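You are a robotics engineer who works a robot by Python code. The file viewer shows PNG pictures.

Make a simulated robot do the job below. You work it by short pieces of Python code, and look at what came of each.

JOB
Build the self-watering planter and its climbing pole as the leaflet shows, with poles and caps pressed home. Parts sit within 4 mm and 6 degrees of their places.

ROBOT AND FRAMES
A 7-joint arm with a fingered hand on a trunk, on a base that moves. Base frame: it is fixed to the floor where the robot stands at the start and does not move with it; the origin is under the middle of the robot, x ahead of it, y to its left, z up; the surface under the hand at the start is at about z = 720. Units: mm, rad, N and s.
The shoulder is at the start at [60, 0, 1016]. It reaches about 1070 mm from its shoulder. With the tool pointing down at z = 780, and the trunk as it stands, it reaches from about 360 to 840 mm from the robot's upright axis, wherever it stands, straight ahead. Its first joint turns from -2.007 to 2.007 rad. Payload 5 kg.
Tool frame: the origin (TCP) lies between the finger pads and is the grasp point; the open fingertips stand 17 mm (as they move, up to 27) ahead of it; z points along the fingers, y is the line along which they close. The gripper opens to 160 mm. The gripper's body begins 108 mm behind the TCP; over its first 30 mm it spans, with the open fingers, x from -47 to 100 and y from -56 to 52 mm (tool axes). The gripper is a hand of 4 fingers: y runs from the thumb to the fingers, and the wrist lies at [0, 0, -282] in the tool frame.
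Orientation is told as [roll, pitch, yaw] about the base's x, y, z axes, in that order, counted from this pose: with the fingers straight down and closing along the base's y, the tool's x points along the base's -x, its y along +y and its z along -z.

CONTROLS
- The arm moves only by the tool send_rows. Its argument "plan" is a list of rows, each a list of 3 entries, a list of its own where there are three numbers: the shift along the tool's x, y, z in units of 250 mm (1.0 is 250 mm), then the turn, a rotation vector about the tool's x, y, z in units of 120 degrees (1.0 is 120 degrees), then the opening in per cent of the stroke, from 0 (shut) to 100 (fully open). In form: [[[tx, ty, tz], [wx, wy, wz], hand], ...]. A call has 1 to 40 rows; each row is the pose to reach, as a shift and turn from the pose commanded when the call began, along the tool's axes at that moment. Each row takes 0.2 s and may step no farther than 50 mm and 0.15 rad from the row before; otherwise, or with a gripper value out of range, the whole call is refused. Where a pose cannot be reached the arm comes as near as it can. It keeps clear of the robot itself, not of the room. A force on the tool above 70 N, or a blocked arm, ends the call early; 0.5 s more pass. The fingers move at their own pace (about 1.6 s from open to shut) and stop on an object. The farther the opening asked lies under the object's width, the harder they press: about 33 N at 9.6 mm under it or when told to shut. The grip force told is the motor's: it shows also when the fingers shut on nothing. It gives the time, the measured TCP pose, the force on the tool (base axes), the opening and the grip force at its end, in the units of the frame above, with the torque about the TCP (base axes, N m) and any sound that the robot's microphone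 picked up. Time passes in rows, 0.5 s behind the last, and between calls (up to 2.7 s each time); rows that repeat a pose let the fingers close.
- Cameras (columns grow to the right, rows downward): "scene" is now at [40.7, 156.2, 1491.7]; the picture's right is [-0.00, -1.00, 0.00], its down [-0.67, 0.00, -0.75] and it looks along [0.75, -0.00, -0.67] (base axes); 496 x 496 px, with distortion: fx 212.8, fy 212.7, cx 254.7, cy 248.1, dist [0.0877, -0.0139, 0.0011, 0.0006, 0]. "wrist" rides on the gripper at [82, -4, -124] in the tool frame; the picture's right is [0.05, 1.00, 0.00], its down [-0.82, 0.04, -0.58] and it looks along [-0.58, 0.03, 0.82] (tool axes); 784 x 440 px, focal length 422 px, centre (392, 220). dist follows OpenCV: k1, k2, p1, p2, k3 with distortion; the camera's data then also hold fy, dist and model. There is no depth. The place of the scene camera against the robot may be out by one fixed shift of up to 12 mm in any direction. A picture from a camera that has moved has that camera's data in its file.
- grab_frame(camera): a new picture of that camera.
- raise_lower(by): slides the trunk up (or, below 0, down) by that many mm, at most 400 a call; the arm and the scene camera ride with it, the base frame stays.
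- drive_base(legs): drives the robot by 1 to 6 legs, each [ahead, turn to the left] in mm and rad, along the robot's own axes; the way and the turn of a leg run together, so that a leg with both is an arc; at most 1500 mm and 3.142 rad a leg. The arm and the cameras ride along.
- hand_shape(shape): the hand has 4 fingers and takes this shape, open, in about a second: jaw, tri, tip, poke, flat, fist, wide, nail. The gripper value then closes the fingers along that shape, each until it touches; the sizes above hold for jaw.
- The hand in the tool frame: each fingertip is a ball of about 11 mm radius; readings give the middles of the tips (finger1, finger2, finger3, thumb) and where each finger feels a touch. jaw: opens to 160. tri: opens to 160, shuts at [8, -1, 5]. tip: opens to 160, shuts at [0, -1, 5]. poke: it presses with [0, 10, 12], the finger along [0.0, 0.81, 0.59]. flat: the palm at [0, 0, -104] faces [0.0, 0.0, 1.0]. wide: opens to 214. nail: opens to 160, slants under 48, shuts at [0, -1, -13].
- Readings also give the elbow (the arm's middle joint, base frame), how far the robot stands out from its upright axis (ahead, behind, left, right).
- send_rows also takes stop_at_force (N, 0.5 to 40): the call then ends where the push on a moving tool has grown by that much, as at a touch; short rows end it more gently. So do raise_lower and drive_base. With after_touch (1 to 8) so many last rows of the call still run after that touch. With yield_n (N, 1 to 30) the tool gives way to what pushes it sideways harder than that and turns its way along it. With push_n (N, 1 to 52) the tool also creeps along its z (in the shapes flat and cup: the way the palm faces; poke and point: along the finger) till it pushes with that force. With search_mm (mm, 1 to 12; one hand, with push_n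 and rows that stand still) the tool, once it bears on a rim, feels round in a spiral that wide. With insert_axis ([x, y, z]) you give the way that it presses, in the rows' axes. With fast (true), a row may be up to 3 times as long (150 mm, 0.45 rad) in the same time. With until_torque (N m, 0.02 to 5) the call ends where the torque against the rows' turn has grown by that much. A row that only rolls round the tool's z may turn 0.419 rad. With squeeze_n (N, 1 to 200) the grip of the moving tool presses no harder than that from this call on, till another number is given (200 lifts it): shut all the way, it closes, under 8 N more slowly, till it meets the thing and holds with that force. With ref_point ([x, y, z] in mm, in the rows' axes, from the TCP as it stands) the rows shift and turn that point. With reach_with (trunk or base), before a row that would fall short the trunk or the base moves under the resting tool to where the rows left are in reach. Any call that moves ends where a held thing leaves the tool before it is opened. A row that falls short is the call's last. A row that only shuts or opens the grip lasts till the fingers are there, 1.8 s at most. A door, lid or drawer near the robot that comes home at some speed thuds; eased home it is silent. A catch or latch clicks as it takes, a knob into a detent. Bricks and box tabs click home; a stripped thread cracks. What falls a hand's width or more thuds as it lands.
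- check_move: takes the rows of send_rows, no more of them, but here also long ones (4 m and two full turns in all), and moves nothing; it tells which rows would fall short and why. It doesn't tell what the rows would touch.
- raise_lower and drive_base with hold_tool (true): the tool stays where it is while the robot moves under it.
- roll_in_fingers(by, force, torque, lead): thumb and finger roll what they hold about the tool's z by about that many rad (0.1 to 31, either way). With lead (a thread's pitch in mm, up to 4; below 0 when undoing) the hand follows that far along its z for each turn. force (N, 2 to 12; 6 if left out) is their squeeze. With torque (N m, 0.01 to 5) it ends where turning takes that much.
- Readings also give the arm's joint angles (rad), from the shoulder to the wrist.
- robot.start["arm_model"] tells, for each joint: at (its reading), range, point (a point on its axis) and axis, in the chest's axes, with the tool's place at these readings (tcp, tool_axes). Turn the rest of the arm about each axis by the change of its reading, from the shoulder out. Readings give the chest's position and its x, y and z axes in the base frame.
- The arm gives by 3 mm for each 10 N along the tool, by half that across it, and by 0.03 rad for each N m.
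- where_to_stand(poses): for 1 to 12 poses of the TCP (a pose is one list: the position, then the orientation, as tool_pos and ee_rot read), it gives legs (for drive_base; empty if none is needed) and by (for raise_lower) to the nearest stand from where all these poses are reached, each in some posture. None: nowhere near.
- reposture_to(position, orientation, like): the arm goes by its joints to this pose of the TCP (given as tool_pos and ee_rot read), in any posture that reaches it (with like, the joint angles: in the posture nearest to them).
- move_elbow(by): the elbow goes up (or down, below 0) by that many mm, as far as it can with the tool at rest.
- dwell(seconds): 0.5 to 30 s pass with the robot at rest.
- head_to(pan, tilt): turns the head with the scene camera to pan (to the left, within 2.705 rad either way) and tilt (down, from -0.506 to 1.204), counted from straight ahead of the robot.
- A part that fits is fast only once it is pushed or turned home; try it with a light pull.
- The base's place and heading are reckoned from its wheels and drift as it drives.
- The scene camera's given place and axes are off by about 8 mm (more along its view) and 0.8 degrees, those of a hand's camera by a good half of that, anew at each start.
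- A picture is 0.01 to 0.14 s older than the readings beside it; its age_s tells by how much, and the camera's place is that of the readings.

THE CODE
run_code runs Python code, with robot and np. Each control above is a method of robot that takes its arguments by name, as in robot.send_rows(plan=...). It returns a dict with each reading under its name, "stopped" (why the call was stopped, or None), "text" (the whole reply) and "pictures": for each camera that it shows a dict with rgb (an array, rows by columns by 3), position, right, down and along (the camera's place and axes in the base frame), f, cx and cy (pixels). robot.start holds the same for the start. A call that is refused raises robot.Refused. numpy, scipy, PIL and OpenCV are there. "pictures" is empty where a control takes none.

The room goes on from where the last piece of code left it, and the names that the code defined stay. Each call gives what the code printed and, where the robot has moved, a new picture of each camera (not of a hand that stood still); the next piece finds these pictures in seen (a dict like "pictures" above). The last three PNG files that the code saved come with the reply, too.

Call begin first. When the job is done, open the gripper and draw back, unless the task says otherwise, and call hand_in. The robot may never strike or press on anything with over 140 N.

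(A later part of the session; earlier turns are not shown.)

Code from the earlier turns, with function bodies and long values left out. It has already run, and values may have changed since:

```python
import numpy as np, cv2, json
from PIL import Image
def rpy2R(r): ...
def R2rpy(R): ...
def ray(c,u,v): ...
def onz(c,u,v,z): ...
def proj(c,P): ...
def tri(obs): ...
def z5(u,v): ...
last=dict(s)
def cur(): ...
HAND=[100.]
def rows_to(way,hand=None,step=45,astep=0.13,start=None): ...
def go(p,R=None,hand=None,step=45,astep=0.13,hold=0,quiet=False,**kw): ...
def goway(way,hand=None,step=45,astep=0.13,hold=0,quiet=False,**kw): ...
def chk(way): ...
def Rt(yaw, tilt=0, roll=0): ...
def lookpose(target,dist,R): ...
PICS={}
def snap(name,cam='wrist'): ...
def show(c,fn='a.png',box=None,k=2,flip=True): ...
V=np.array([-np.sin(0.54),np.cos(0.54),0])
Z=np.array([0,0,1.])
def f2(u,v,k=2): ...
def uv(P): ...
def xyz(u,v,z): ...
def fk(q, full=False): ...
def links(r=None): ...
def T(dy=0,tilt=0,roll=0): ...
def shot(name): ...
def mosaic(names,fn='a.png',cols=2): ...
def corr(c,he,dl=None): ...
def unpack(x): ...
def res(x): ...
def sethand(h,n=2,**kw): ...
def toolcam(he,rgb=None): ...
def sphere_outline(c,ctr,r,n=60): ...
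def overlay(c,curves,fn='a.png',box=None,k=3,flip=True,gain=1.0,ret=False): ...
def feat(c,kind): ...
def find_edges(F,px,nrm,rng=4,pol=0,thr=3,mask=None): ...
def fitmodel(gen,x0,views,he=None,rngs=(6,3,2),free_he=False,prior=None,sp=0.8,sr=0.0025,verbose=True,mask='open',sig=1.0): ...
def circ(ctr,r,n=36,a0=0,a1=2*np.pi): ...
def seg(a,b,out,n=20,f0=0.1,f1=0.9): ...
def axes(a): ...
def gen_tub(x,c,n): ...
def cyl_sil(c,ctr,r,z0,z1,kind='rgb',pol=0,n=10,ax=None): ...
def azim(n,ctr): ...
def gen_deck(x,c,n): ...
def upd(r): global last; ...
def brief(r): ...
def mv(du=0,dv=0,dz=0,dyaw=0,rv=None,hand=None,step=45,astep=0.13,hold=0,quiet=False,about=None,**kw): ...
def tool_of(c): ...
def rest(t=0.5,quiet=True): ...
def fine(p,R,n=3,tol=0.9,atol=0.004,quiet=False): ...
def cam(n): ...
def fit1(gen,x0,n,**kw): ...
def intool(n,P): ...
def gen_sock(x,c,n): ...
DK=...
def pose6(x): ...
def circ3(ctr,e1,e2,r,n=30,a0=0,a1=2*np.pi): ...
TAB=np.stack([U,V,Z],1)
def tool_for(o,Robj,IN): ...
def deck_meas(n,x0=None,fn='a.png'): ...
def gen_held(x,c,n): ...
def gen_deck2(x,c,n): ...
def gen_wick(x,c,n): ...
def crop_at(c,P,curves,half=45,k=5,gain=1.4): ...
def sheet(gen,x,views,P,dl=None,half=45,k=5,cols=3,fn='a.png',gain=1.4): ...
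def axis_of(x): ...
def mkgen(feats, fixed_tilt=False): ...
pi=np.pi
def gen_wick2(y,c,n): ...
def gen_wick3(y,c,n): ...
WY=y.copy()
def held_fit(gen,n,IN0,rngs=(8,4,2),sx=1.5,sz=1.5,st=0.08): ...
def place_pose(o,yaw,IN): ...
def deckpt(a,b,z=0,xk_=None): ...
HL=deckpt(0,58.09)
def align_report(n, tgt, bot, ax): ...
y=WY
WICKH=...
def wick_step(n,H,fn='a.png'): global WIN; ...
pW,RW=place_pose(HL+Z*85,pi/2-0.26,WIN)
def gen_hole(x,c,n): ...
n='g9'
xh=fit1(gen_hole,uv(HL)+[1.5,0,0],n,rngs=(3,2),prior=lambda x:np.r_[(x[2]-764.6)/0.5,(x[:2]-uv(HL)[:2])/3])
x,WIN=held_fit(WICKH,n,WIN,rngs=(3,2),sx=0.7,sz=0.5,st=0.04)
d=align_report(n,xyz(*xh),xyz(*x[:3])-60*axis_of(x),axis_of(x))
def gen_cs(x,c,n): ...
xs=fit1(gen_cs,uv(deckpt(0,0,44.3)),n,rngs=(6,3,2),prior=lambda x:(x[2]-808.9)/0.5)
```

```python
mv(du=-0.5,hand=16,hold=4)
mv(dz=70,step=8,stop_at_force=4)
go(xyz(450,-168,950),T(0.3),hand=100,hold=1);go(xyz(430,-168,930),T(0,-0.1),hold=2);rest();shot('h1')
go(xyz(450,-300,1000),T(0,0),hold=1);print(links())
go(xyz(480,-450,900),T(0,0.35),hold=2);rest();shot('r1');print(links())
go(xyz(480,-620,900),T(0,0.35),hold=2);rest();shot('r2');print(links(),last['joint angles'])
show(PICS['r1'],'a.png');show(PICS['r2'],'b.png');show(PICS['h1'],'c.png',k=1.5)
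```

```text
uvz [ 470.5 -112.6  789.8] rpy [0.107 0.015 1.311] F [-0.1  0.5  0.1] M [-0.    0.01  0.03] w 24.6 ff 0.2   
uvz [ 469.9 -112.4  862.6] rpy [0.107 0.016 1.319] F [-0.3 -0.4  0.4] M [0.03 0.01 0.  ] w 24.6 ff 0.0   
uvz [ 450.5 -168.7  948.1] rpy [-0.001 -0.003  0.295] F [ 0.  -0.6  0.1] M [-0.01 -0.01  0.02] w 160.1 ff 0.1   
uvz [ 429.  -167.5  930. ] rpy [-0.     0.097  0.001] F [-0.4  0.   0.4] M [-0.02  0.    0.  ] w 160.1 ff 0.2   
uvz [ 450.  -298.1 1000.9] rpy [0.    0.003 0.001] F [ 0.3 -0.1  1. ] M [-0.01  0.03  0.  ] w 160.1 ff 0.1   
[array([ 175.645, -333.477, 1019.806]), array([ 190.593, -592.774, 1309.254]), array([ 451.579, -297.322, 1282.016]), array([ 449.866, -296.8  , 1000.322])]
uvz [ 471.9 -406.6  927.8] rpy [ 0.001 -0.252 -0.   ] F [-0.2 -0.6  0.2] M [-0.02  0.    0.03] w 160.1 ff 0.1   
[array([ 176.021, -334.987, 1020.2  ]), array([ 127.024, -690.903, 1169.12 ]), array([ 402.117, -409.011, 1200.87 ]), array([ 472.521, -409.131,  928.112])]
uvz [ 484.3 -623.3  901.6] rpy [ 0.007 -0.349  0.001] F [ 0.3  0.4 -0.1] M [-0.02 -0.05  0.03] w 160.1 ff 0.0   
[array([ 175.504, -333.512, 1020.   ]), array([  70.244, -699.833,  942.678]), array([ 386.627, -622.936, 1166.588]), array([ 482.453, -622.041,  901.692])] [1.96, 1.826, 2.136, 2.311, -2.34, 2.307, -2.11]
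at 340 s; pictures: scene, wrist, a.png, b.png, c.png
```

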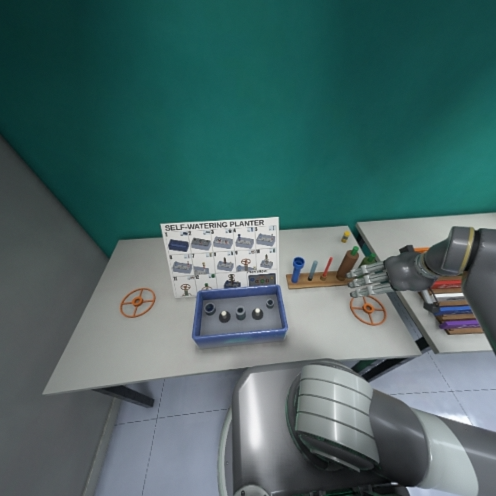

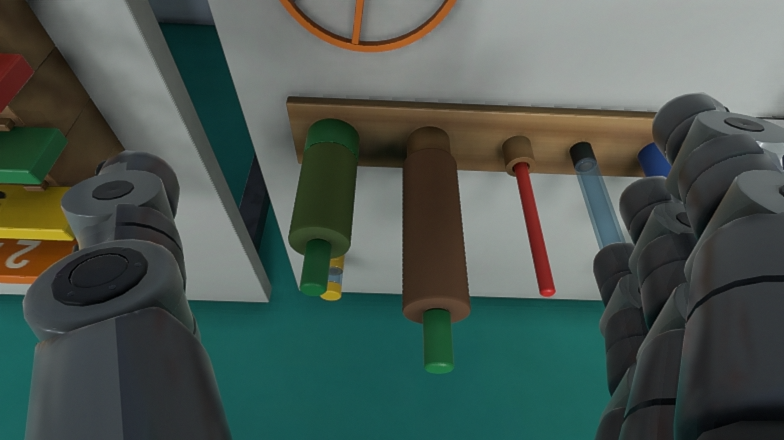

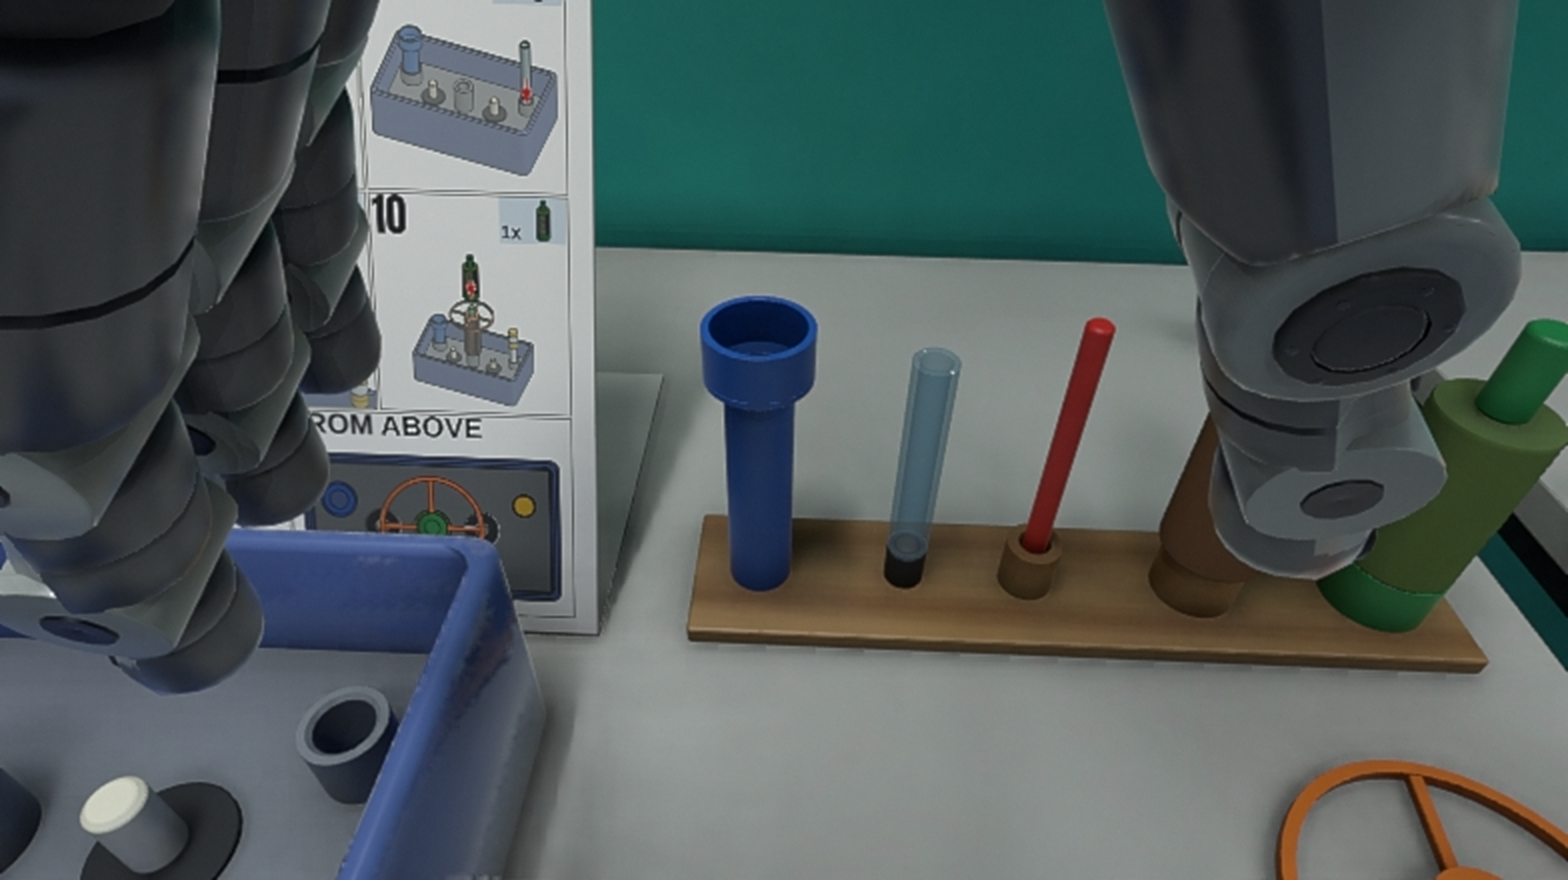

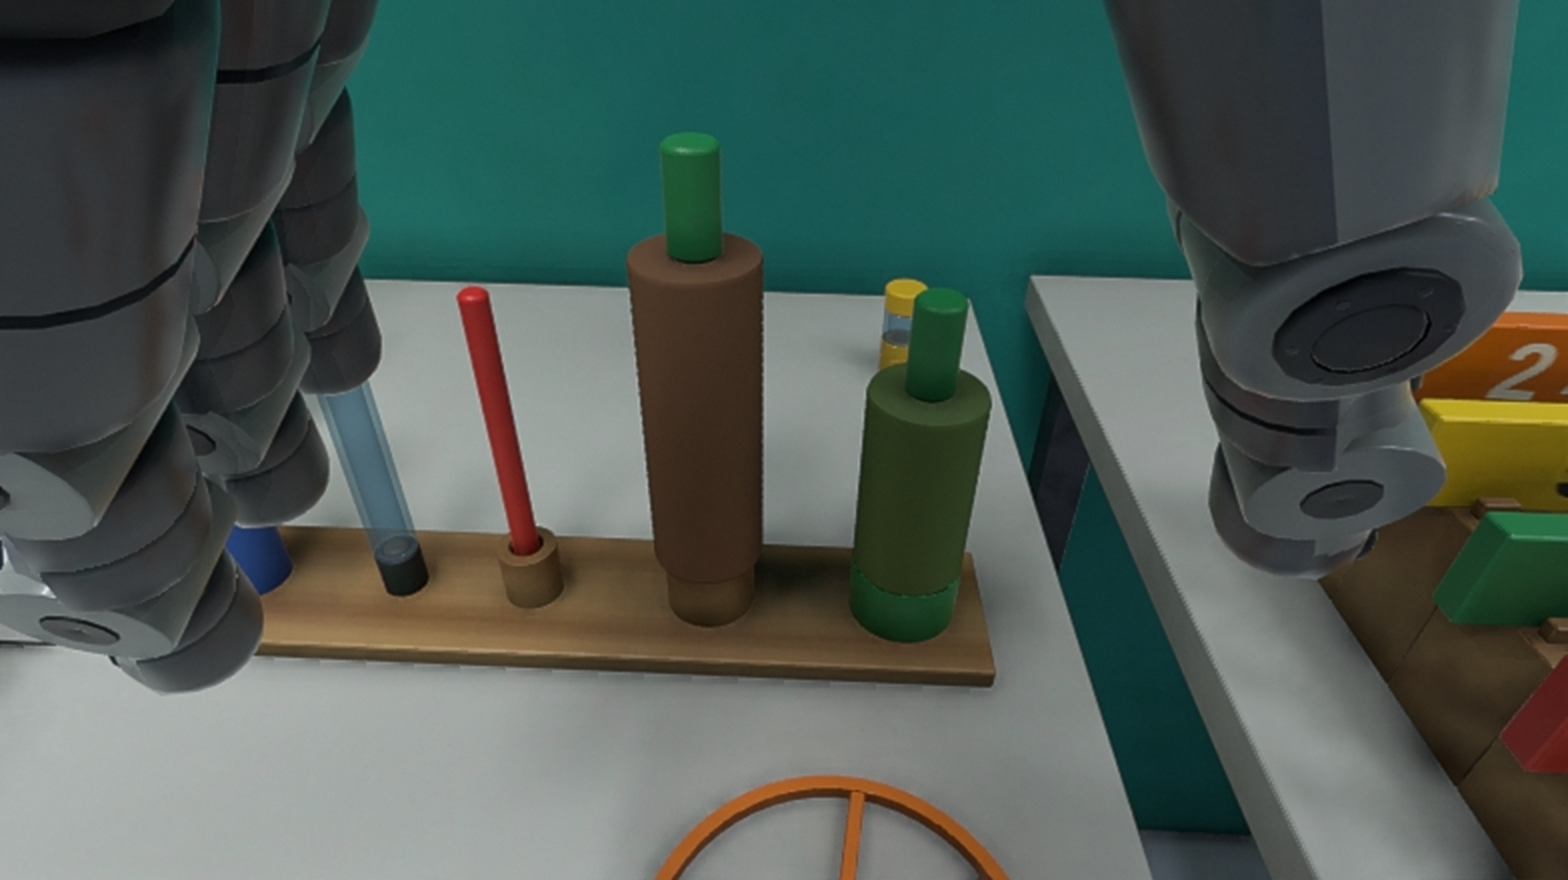

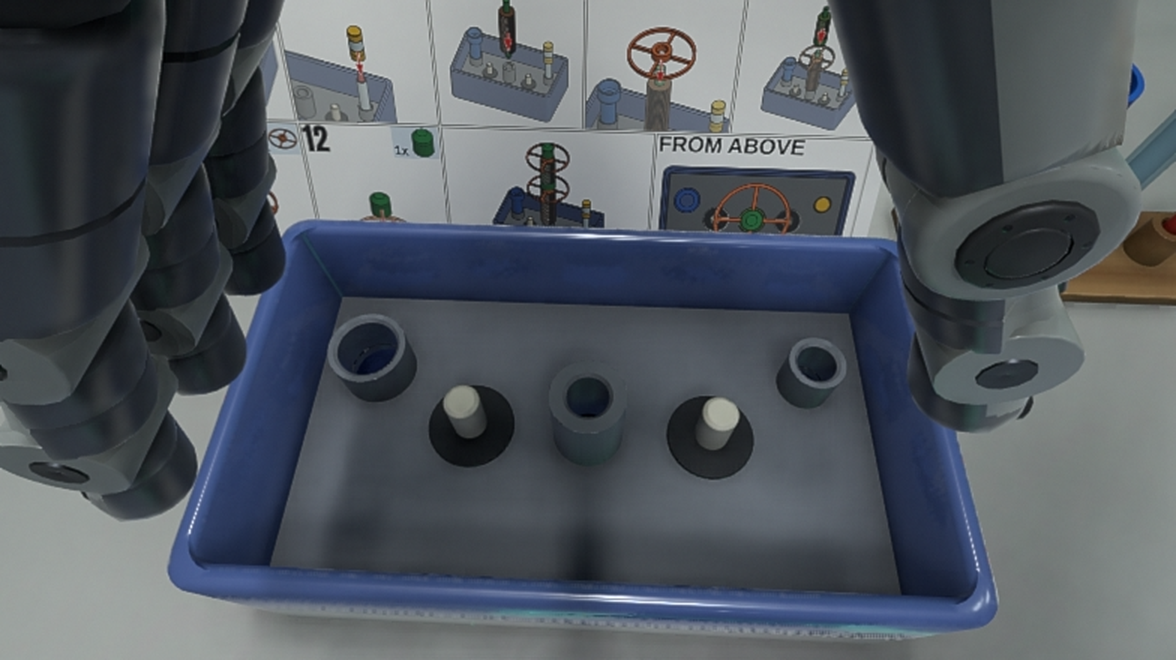

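```python
_upd=upd
def upd(r):
    _upd(r)
    for l in r['text'].split('\n'):
        if 'short' in l and not l.startswith('stopped'): print('!!',l[:250])
    return r
way=[(xyz(530,-620,1000),T(-0.3,0.0)),(xyz(600,-480,1030),T(-pi/2,0.0))]
chk(way);goway(way,hold=1);print(links(),last['joint angles'])
r=upd(robot.move_elbow(by=400));print(links(),r['joint angles'])
# blue tube
def gen_blue(y,c,n):
    u,v,zt,rf,ri,zf,rt,zb=y;o=[u,v,0]
    return mkgen([('c',zt,rf,pi-1.3,pi+1.3,'blue',-1,12),('s',zf+2,zt-2,rf,'blue',-1,5),('s',zb+8,zb+60,rt,'blue',-1,10),('c',zb,rt,-1.1,1.1,'blue',-1,8),('c',zt,ri,0,2*pi,'gray',1,16)])(o,c,n)
BV=['c1','c4','c8','c9','c10','r1','t2','t4']
yb,_,dl=fitmodel(gen_blue,[617.7,-397.6,862,21,18,842,13.5,729],BV,rngs=(5,3,2))
sheet(gen_blue,yb,['c4','c9','r1'],xyz(617.7,-397.6,800),dl,half=85,k=3)
def gen_clear(y,c,n):
    u,v,zt,r,zb,rb=y;o=[u,v,0]
    return mkgen([('c',zt,r,pi-1.3,pi+1.3,'blue',-1,10),('s',zb+35,zt-4,r,'blue',-1,12),('c',zb,rb,-1.1,1.1,'gray',1,8)])(o,c,n)
c=cam('r1');print(tri([(cam('r1'),*f2(936,363)),(cam('c4'),783-(1096-784),439-(717-440)),(cam('c9'),783-318,439-(980-880)),(cam('c5'),783-294,439-388)])[0]@TAB)
yc,_,dl=fitmodel(gen_clear,[618,-463.5,842,8.7,729,8.5],['c1','c4','c5','c6','c7','c8','c10','r1'],rngs=(4,3,2))
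sheet(gen_clear,yc,['c4','c7','r1'],xyz(618,-463.5,790),dl,half=75,k=3,fn='b.png')
```

```text
every row is in reach
fingertips at the last pose, as now bent (base frame): [[822.0, -34.0, 1021.0], [837.0, -61.0, 1021.0], [852.0, -86.0, 1022.0], [679.0, -154.0, 1024.0]]
uvz [ 595.3 -482.  1028.1] rpy [ 0.    -0.005 -1.577] F [-0.5 -0.1  0.4] M [ 0.02 -0.   -0.05] w 160.1 ff 0.1   
[array([ 177.002, -333.355, 1018.694]), array([ 283.962, -675.926, 1168.54 ]), array([ 596.403, -480.489, 1311.14 ]), array([ 596.707, -481.802, 1029.443])] [1.388, 1.22, 2.046, 1.852, -2.016, 2.433, -0.274]
[array([ 176.591, -333.458, 1020.394]), array([ 225.445, -379.082, 1403.512]), array([ 595.968, -480.206, 1310.561]), array([ 596.074, -481.3  , 1028.863])] [1.288, 0.094, 0.983, 1.857, -0.508, 1.461, -0.675]
code23:61: RuntimeWarning: invalid value encountered in sqrt
  d=rs(sol.x,True);sd=np.sqrt(np.diag(np.linalg.pinv(sol.jac.T@sol.jac)))
x [ 6.178e+02 -3.985e+02  8.637e+02  2.096e+01  1.783e+01  2.992e+14  1.351e+01  7.327e+02] 
sd [0.425 0.445 0.555 0.133 0.1     nan 0.098 0.829] n 448 med 0.14
[ 617.947 -463.546  850.192]
x [ 618.345 -463.548  850.499    8.715  731.897    8.806] 
sd [0.397 0.378 0.687 0.066 1.226 0.369] n 325 med 0.1
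at 347 s; pictures: scene, wrist, a.png, b.png
```

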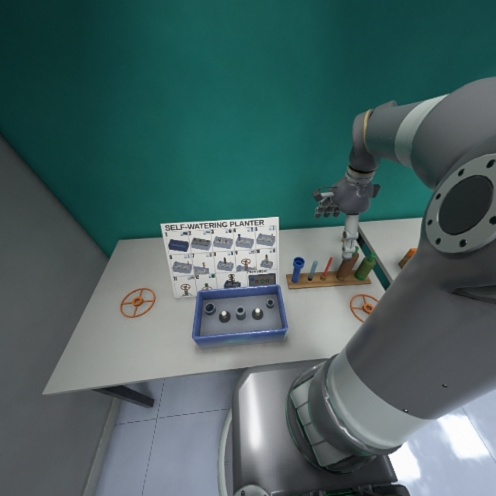

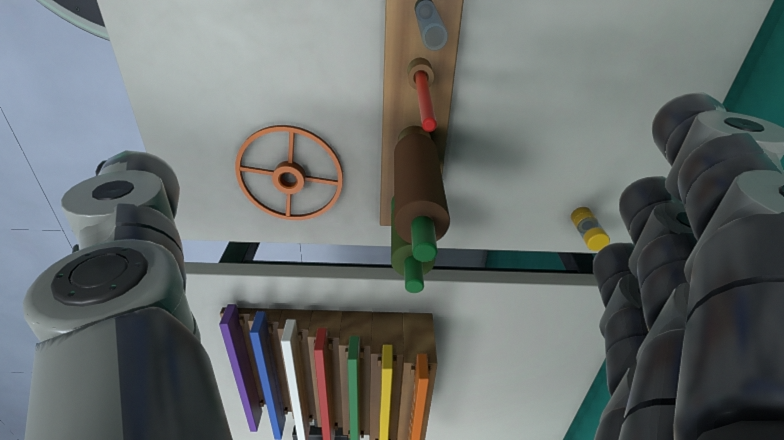

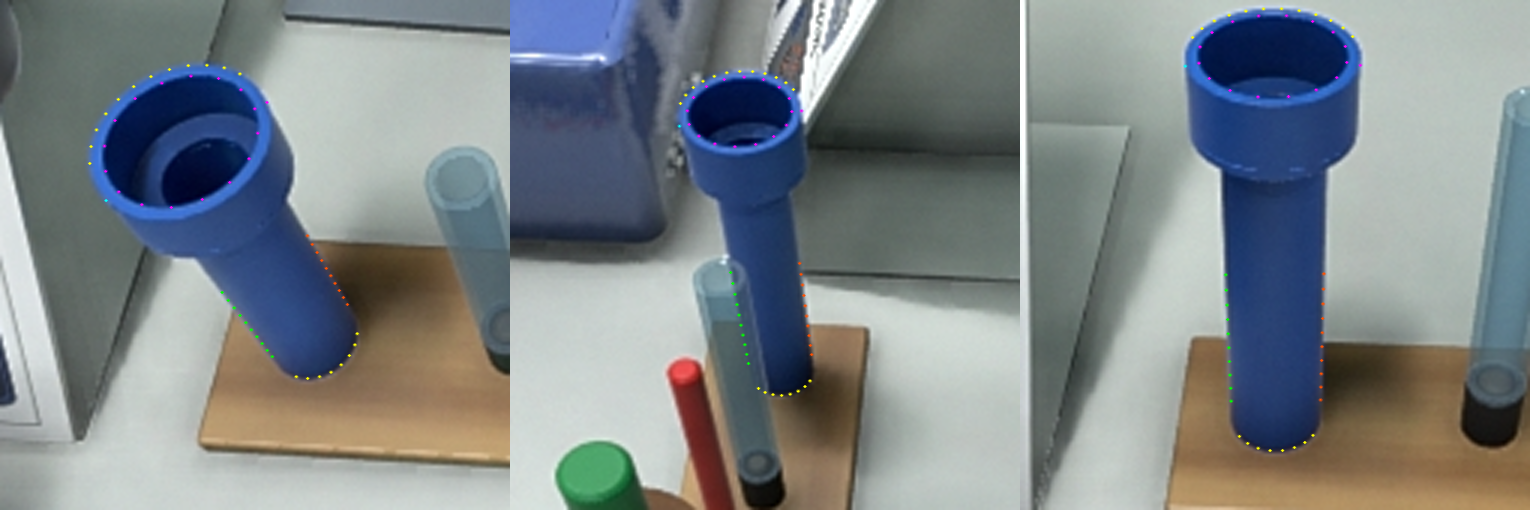

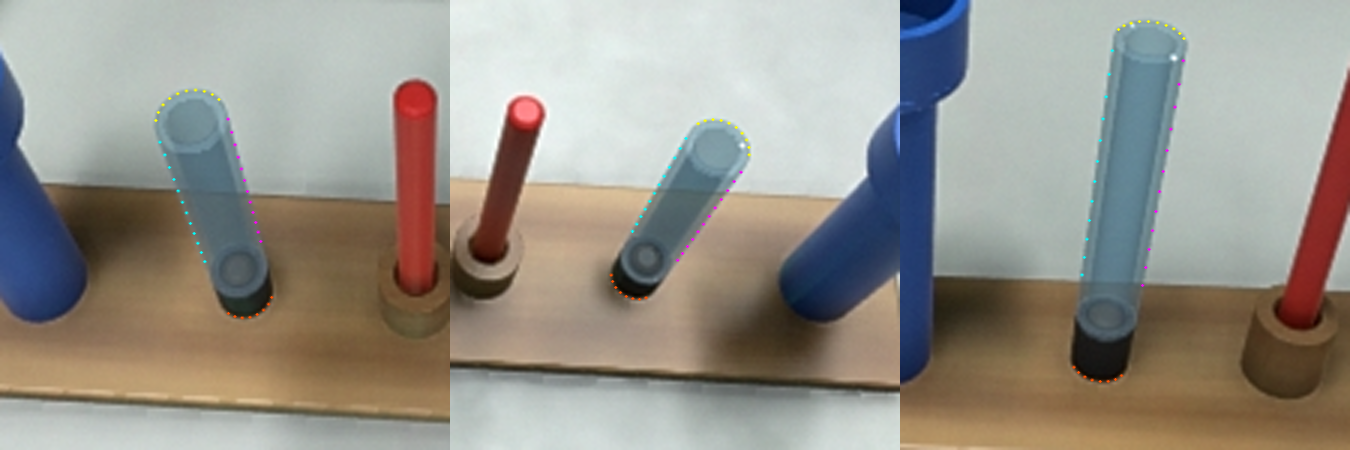

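```python
way=[(xyz(610,-440,1030),T(-3.1)),(xyz(617.8,-398.5,1000),T(-4.4))]
goway(way,hold=1);go(xyz(617.8,-398.5,1000),T(-1.5*pi),hold=1);print(links(),last['joint angles'])
upd(robot.hand_shape(shape='tip'));HAND[0]=100
sethand(42,n=1)
PB=xyz(617.8,-398.5,0);rest()
chk([(PB+Z*858,T(-1.5*pi))])
go(PB+Z*900,T(-1.5*pi),step=20,hold=1);fine(PB+Z*900,T(-1.5*pi));shot('b1');print(links(),last['joint angles'])
BLUE=mkgen([('c',0,20.96,pi-1.3,pi+1.3,'blue',-1,14),('c',0,17.83,0,2*pi,'gray',1,24),('s',-122,-75,13.51,'blue',-1,10),('c',-131,13.51,-1.1,1.1,'blue',-1,10)])
x=fit1(BLUE,[617.8,-398.5,863.7,0,0],'b1',rngs=(8,4,2),prior=lambda x:(x[2]-863.7)/0.7);print(intool('b1',xyz(*x[:3])))
overlay(cam('b1'),[g[0] for g in BLUE(x,cam('b1'),'b1')],box=(250,0,550,260),k=3,gain=1.4)
```

```text
uvz [ 620.1 -398.8  999.5] rpy [ 0.003 -0.003  1.878] F [-0.1  0.1 -0.7] M [ 0.02 -0.    0.03] w 160.1 ff 0.1   
uvz [ 617.  -398.3 1000.1] rpy [-0.003 -0.003  1.57 ] F [ 0.3 -1.1 -0.1] M [-0.03 -0.01 -0.02] w 160.1 ff 0.0   
[array([ 176.714, -333.643, 1020.588]), array([ 240.686, -366.836, 1402.758]), array([ 616.081, -397.25 , 1283.14 ]), array([ 617.592, -397.016, 1001.444])] [0.892, 0.099, 0.77, 1.908, -0.461, 1.368, 2.677]
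every row is in reach
fingertips at the last pose, as now bent (base frame): [[645.0, -114.0, 872.0], [697.0, -47.0, 853.0], [612.0, -63.0, 873.0], [775.0, 0.0, 855.0]]
uvz [ 619.3 -398.5  900.3] rpy [-0.     0.007  1.574] F [ 0.8  0.7 -0.1] M [0.02 0.01 0.  ] w 67.4 ff 0.0   
uvz [ 616.9 -398.7  899.3] rpy [ 0.    -0.002  1.57 ] F [0.2 0.3 1.1] M [-0.02 -0.03 -0.02] w 67.4 ff 0.1   
[array([ 176.542, -333.54 , 1020.8  ]), array([ 280.853, -406.95 , 1388.196]), array([ 618.335, -399.038, 1182.782]), array([ 617.81 , -398.421,  901.083])] [0.85, 0.253, 0.761, 2.042, -0.508, 1.086, 2.896]
x [ 618.759 -398.278  864.223    0.002    0.004] 
sd [0.156 0.297 0.518 0.002 0.002] n 68 med 0.23
[ 0.178 -1.037 37.522]
at 362 s; pictures: scene, wrist, a.png
```

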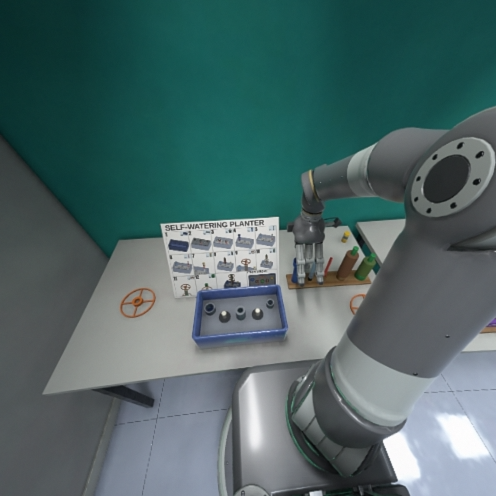

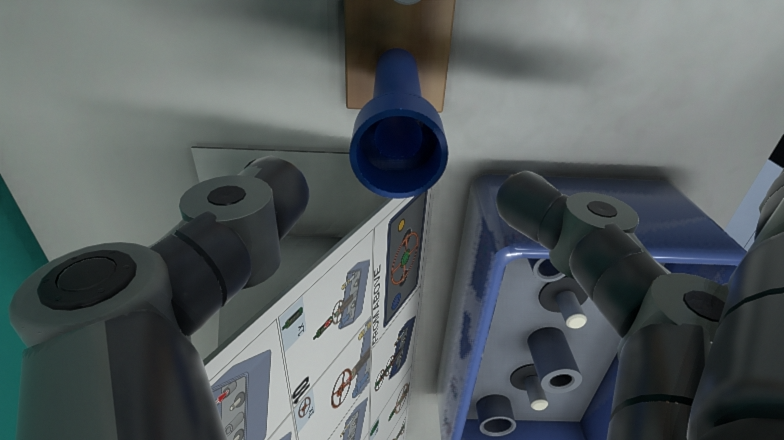

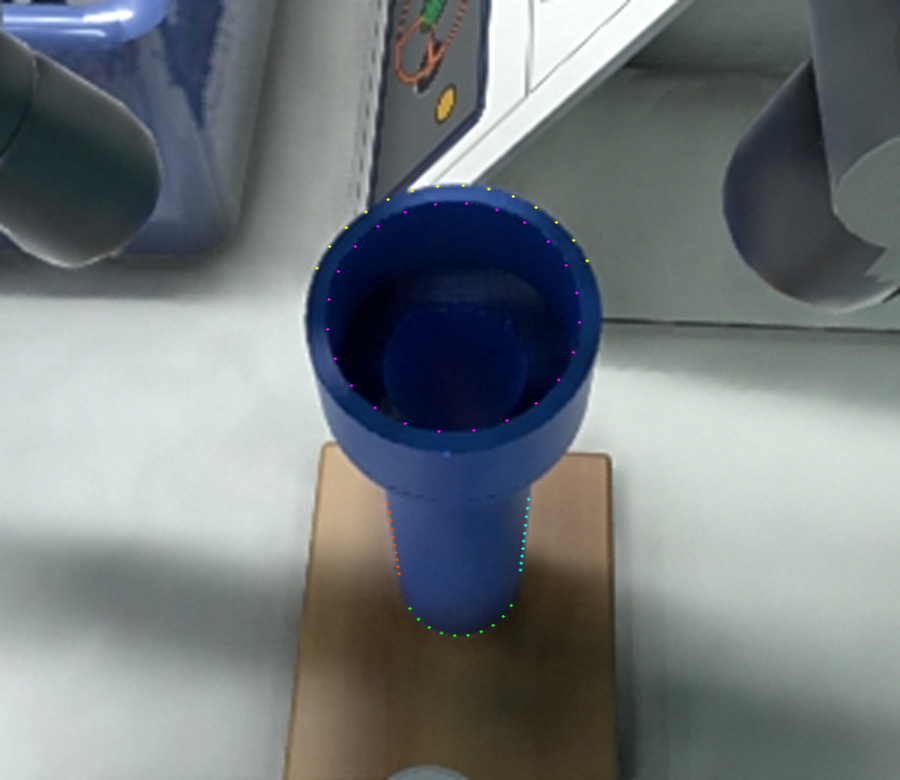

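```python
def tmove(n,P,zgrip,yoff=0.0,xoff=0.0):
    # base-frame uvz shift that brings point P to tool coordinates (xoff,yoff,zgrip)
    p,R=tool_of(PICS[n]);return uv(P-(p+R@np.array([xoff,yoff,zgrip])))
d=tmove('b1',xyz(*x[:3]),-5.5);print(d)
mv(*d,step=5,stop_at_force=4,hold=1);rest(quiet=False)
r=sethand(0,n=3,squeeze_n=9);brief(r);print(r['fingertips']);rest(1.0,quiet=False);shot('b2')
x,BIN=held_fit(BLUE,'b2',(np.array([0,0,-5.5]),np.array([0,0,-1.])))
overlay(cam('b2'),[g[0] for g in BLUE(x,cam('b2'),'b2')],box=(250,40,550,300),k=3,gain=1.4)
```

```text
[  0.975  -0.105 -43.024]
uvz [ 617.6 -398.7  858. ] rpy [ 0.    -0.002  1.57 ] F [-0.8 -0.2 -0.6] M [ 0.02 -0.    0.03] w 67.4 ff 0.0   
uvz [ 617.5 -398.5  858.2] rpy [ 0.    -0.002  1.57 ] F [-0.1 -0.   0. ] M [-0.01 -0.02 -0.02] w 67.4 ff 0.2   
uvz [ 617.4 -398.6  858.1] rpy [ 0.    -0.002  1.57 ] F [-0.4  0.3  0.2] M [-0.01 -0.   -0.02] w 37.9 ff 9.1 touch [None, [-0.3, 21.2, 6.5], None, [0.6, -21.1, 4.1]]  
[[30.2, 103.4, 0.6], [-0.2, 28.8, 6.3], [-29.9, 105.9, -0.7], [-0.2, -31.0, 4.3]]
uvz [ 617.4 -398.6  858.1] rpy [ 0.    -0.002  1.57 ] F [-0.4  0.9 -0.1] M [ 0.01 -0.01  0.04] w 37.9 ff 9.6 touch [None, [1.2, 20.6, 7.0], None, [0.3, -21.3, 4.6]]  
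x [ 618.574 -398.871  864.019   -0.012    0.003] 
sd [0.134 0.306 0.424 0.002 0.002] n 66 med 0.25
in tool (array([ 0.872,  0.7  , -6.078]), array([-0.004,  0.013, -1.   ]))
at 368 s; pictures: scene, wrist, a.png
```

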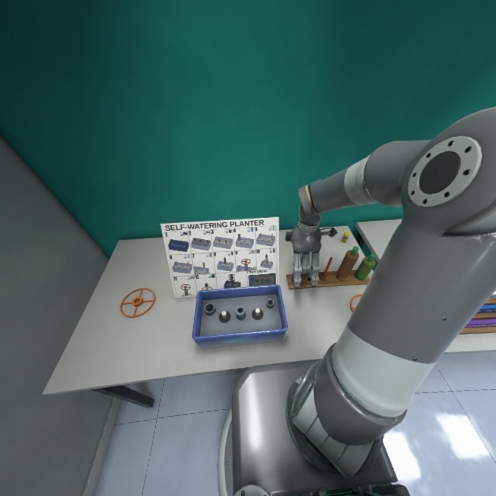

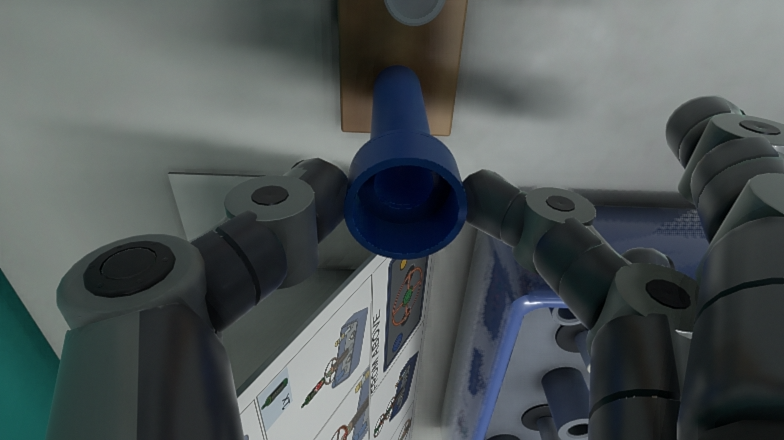

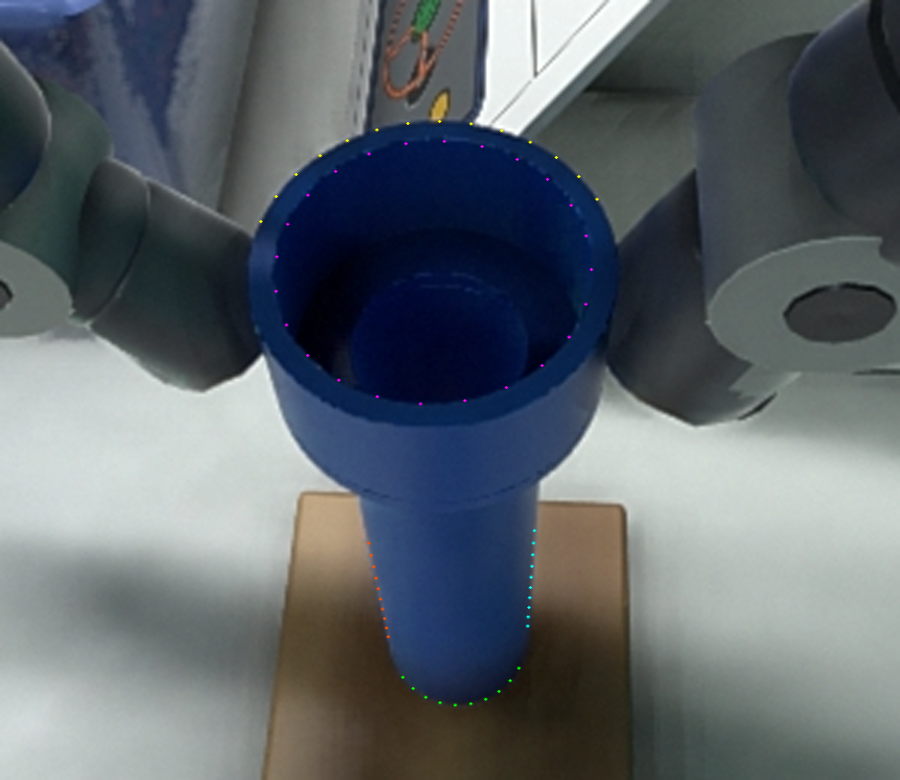

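```python
r=mv(dz=60,step=3,stop_at_force=4)
if not r['stopped']:
    mv(dz=110,step=20,hold=1);rest();shot('b3');x,BIN=held_fit(BLUE,'b3',BIN)
    SB=deckpt(*DK['big'][:3]);print(uv(SB))
    go(xyz(540,-330,1020),T(-pi),step=25,hold=1);print(links(),last['joint angles'])
    pW,RW=place_pose(SB+Z*(131+70),-0.0,BIN)
    way=[(xyz(510,-200,1010),T(-pi/2)),(pW,T(-0.2))];chk(way)
    goway(way,step=25,hold=1);go(pW,RW,hold=1);fine(pW,RW);print(links(),last['joint angles']);shot('b4')
```

```text
uvz [ 617.9 -398.   918.1] rpy [-0.001 -0.002  1.571] F [ 0.1 -0.2 -0.1] M [-0.03  0.02 -0.06] w 37.9 ff 8.8 touch [None, [0.2, 21.4, 5.7], None, [-0.3, -21.1, 4.0]]  
uvz [ 616.9 -396.3 1028.2] rpy [ 0.    -0.002  1.571] F [-0.2  0.3 -0.7] M [ 0.03 -0.02 -0.03] w 38.0 ff 8.9 touch [None, [0.1, 21.0, 5.9], None, [0.2, -21.7, 3.5]]  
x [ 615.969 -397.083 1034.628   -0.012    0.   ] 
sd [0.154 0.362 0.508 0.002 0.003] n 64 med 0.23
in tool (array([ 1.042,  0.746, -6.306]), array([-0.002,  0.013, -1.   ]))
[496.2   -60.216 789.087]
uvz [ 540.9 -332.4 1018.3] rpy [ 0.001 -0.003 -3.141] F [ 0.4 -0.   0.3] M [0.04 0.   0.  ] w 38.0 ff 8.9 touch [None, [0.9, 20.5, 5.6], None, [-0.3, -21.4, 4.3]]  
[array([ 176.543, -333.539, 1020.194]), array([ 163.016, -286.608, 1406.022]), array([ 541.284, -331.694, 1300.964]), array([ 540.704, -331.852, 1019.265])] [0.778, -0.188, 0.679, 2.089, -0.283, 1.426, 1.026]
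every row is in reach
fingertips at the last pose, as now bent (base frame): [[398.0, 282.0, 981.0], [448.0, 231.0, 980.0], [454.0, 303.0, 982.0], [468.0, 175.0, 982.0]]
uvz [497.8 -60.2 986.4] rpy [ 0.003 -0.003 -0.198] F [-0.1 -0.3 -0.3] M [ 0.03 -0.02  0.01] w 38.0 ff 9.1 touch [None, [-0.1, 20.6, 6.0], None, [0.2, -20.1, 4.7]]  
uvz [496.4 -60.3 983.3] rpy [ 0.011 -0.002 -0.001] F [-0.2 -0.5 -0.3] M [ 0.03 -0.03  0.02] w 38.0 ff 9.0 touch [None, [-1.0, 21.3, 6.4], None, [-0.4, -20.7, 4.8]]  
uvz [499.  -59.7 983.5] rpy [ 0.021 -0.002 -0.002] F [-0.3  0.7  0.3] M [ 0.   -0.01 -0.02] w 38.0 ff 9.0 touch [None, [-0.4, 21.0, 5.5], None, [0.5, -20.3, 3.2]]  
[array([ 176.508, -333.396, 1020.7  ]), array([ 220.01 , -309.029, 1406.401]), array([ 497.876,  -65.797, 1265.767]), array([498.382, -60.765, 984.112])] [0.127, 0.035, 0.815, 2.011, -0.374, 1.288, -1.211]
at 388 s; pictures: scene, wrist
```

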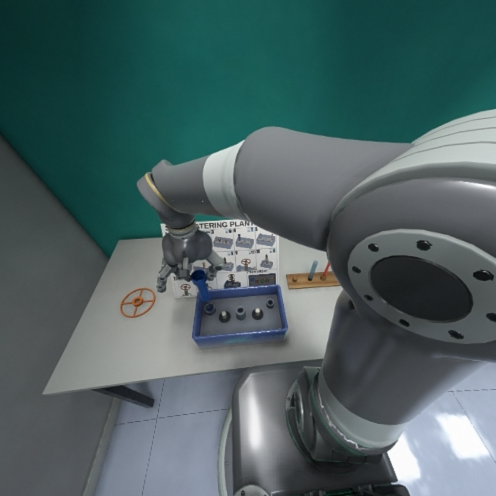

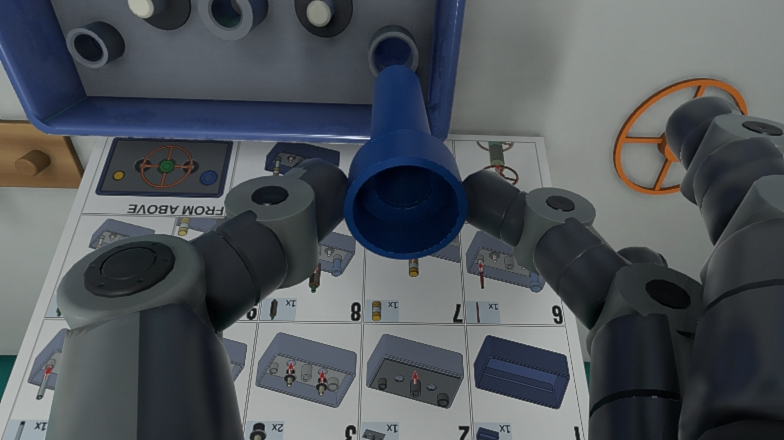

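```python
def servo(n,HELD,IN,L,TG,P,fn='a.png',half=70,k=5,gain=1.8,zsd=0.5,rng=(5,3,2),**kw):
    shot(n)
    xh=fit1(TG,uv(P),n,rngs=rng,prior=lambda x:np.r_[(x[2]-P[2])/zsd,(x[:2]-uv(P)[:2])/4],verbose=False)
    x,IN=held_fit(HELD,n,IN,rngs=(5,3,2),**kw);bot=xyz(*x[:3])-L*axis_of(x);print('target',xh)
    d=align_report(n,xyz(*xh),bot,axis_of(x))
    if fn: Image.fromarray(crop_at(cam(n),bot+Z*L*0.2,[g[0] for g in HELD(x,cam(n),n)+TG(xh,cam(n),n)],half,k,gain)).save(fn)
    return d,IN,x
def level(x):
    a=axis_of(x);return uv(np.cross(a,Z))
BIGS=mkgen([('c',0,14.5,-1.5,1.5,'gray',1,20)])
d,BIN,x=servo('b4',BLUE,BIN,131,BIGS,SB)
mv(d[0],d[1],d[2]+25,rv=level(x),about=xyz(*x[:3])-131*axis_of(x),step=8,stop_at_force=3,hold=1);rest()
d,BIN,x=servo('b5',BLUE,BIN,131,BIGS,SB)
mv(d[0],d[1],d[2]+8,step=5,stop_at_force=3,hold=1);rest()
BIGS=mkgen([('c',0,14.5,-1.2,1.2,'gray',1,20)])
d,BIN,x=servo('b6',BLUE,BIN,131,BIGS,SB,'b.png')
```

```text
x [496.848 -60.719 989.022   0.002  -0.003] 
sd [0.315 0.135 0.45  0.002 0.002] n 67 med 0.25
in tool (array([ 0.997,  0.676, -6.262]), array([-0.004,  0.014, -1.   ]))
target [496.334 -61.702 789.096]
target-axis [-0.084 -1.526] target-bottom [ -0.232  -1.339 -68.927] lean [ 0.002 -0.003]
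uvz [496.7 -63.5 938.7] rpy [ 0.017 -0.001 -0.003] F [-0.9  0.4 -0.3] M [-0.    0.01  0.01] w 38.0 ff 9.2 touch [None, [0.2, 21.7, 5.6], None, [0.0, -21.4, 4.4]]  
x [495.635 -62.821 945.712   0.003  -0.004] 
sd [0.314 0.132 0.461 0.002 0.002] n 68 med 0.24
in tool (array([ 1.052,  0.616, -6.373]), array([-0.005,  0.014, -1.   ]))
target [496.841 -60.712 789.092]
target-axis [1.697 1.455] target-bottom [  1.617   1.562 -25.622] lean [ 0.003 -0.004]
uvz [499.4 -60.4 920.4] rpy [ 0.018 -0.002 -0.003] F [0.6 0.1 0.1] M [-0.02  0.01  0.04] w 38.0 ff 9.2 touch [None, [-0.2, 21.4, 6.1], None, [-0.2, -21.3, 3.7]]  
x [496.783 -61.453 928.624   0.002  -0.005] 
sd [0.313 0.126 0.471 0.003 0.002] n 68 med 0.29
in tool (array([ 1.145,  0.601, -6.589]), array([-0.005,  0.013, -1.   ]))
target [495.988 -61.61  789.1  ]
target-axis [-0.505 -0.84 ] target-bottom [-0.523 -0.798 -8.526] lean [ 0.002 -0.005]
at 393 s; pictures: scene, wrist, a.png, b.png
```

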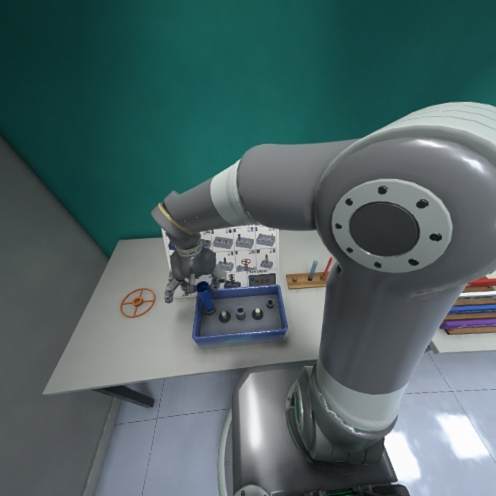

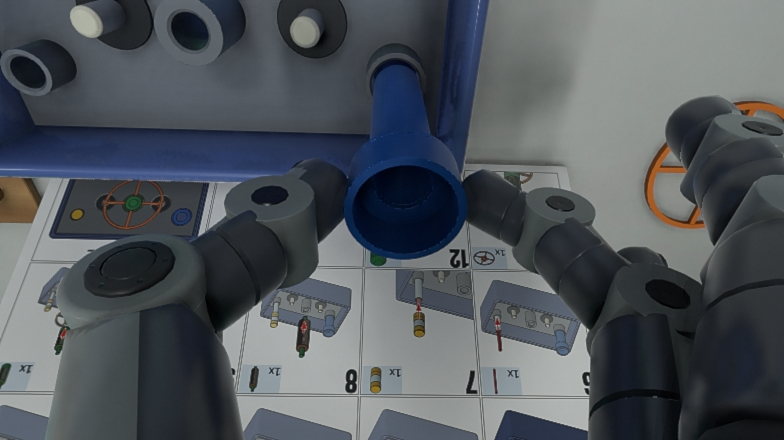

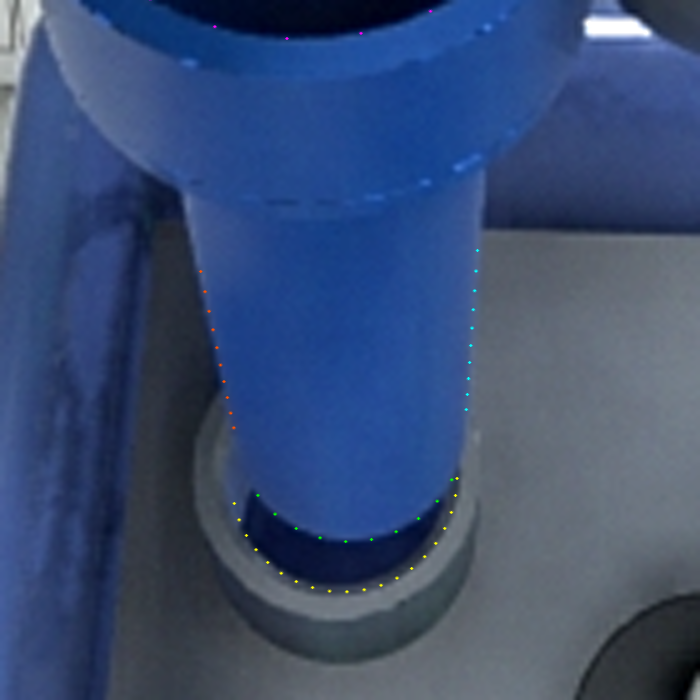

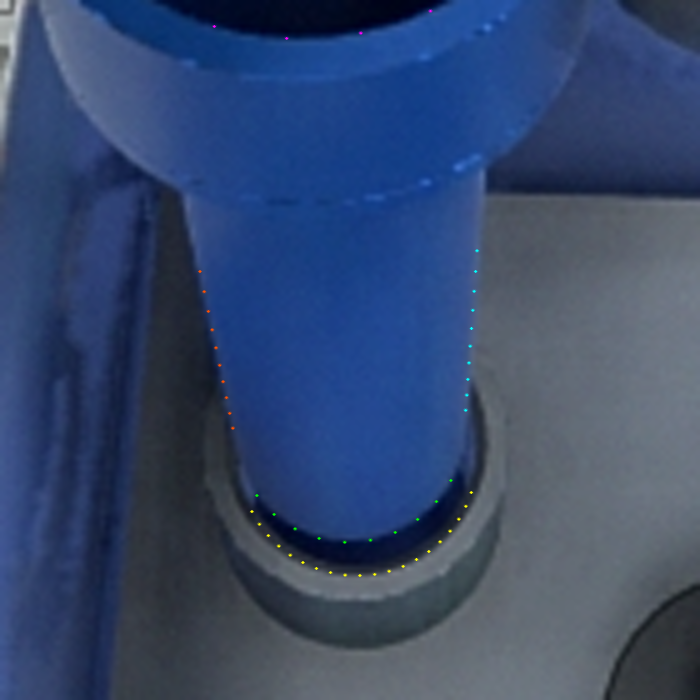

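```python
mv(-0.4,-0.6,-4,step=2,hold=1,quiet=True)
mv(dz=-74,step=2,stop_at_force=3);rest(quiet=False);shot('b7');x,BIN=held_fit(mkgen([('c',0,20.96,pi-1.3,pi+1.3,'blue',-1,14),('c',0,17.83,0,2*pi,'gray',1,24)]),'b7',BIN,st=0.02)
```

```text
uvz [498.3 -61.4 859.3] rpy [ 0.017 -0.002 -0.002] F [ 0.8 -0.2  0.8] M [-0.01 -0.   -0.01] w 38.0 ff 8.7 touch [None, [0.8, 21.2, 6.1], None, [-0.2, -21.0, 3.5]]  STOP stopped in row 31: the force on the tool changed by as much as was asked; the commanded pose now lies on the r
uvz [498.3 -61.4 859.4] rpy [ 0.017 -0.002 -0.002] F [-0.  -0.4  0.7] M [-0.06 -0.   -0.02] w 38.0 ff 9.0 touch [None, [-0.2, 21.9, 5.3], None, [-0.5, -20.8, 4.7]]  
x [497.144 -60.571 866.192   0.008  -0.007] 
sd [0.429 0.13  0.661 0.012 0.013] n 38 med 0.21
in tool (array([ 0.991,  0.571, -6.513]), array([-0.01 ,  0.012, -1.   ]))
at 401 s; pictures: scene, wrist
```

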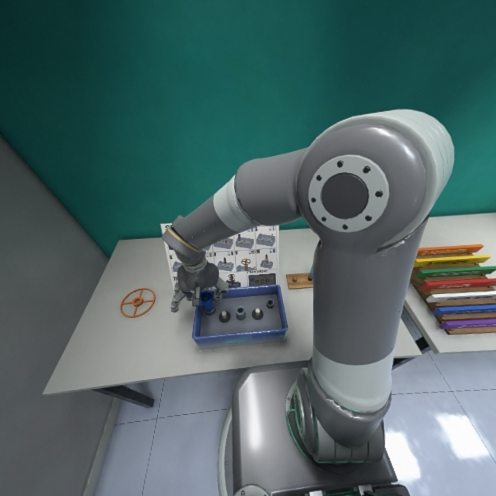

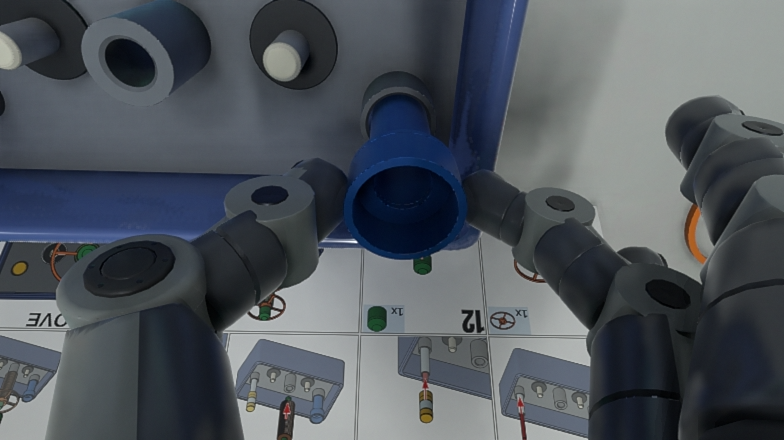

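```python
for n,px,vv in (('t3',(783-400,439-139.5),-308.3),('t6',(783-(1203-784),439-(1015.5-880)),-28.3)):
    o,dd=ray(cam(n),*px);t=(vv-o@V)/(dd@V);print(n,uv(o+t*dd))
mv(dz=-2.5,step=1,hold=2);mv(dz=1.5,hold=1)
r=sethand(38,n=2);brief(r)
mv(dz=50,step=8,stop_at_force=4);shot('b8');x=fit1(mkgen([('c',0,20.96,pi-1.3,pi+1.3,'blue',-1,14),('c',0,17.83,0,2*pi,'gray',1,24),('s',-72,-55,13.51,'blue',-1,6)]),[496.5,-61,866,0,0],'b8',rngs=(6,3,2))
```

```text
t3 [ 473.497 -308.3    726.456]
t6 [467.254 -28.3   730.739]
uvz [498.7 -61.1 858.3] rpy [ 0.019 -0.004 -0.002] F [-0.4 -0.2  6. ] M [-0.03  0.02  0.  ] w 37.9 ff 9.4 touch [None, [-0.1, 21.1, 5.7], None, [0.5, -20.6, 4.5]]  
uvz [498.6 -60.9 858.5] rpy [ 0.02   0.    -0.005] F [0.2 0.3 4. ] M [ 0.01 -0.01  0.01] w 37.9 ff 9.3 touch [None, [-0.3, 21.4, 6.2], None, [0.2, -21.1, 4.2]]  
uvz [498.7 -60.8 858.5] rpy [ 0.019 -0.002 -0.003] F [-1.2 -0.2  0.4] M [-0.01 -0.    0.  ] w 60.0 ff 0.1   
uvz [498.4 -60.5 909.8] rpy [ 0.019 -0.004 -0.003] F [ 0.7 -0.4  0. ] M [ 0.01 -0.01  0.03] w 60.0 ff 0.0   
x [496.225 -60.51  867.94    0.041   0.01 ] 
sd [0.497 0.158 1.015 0.016 0.005] n 48 med 0.3
at 407 s; pictures: scene, wrist
```

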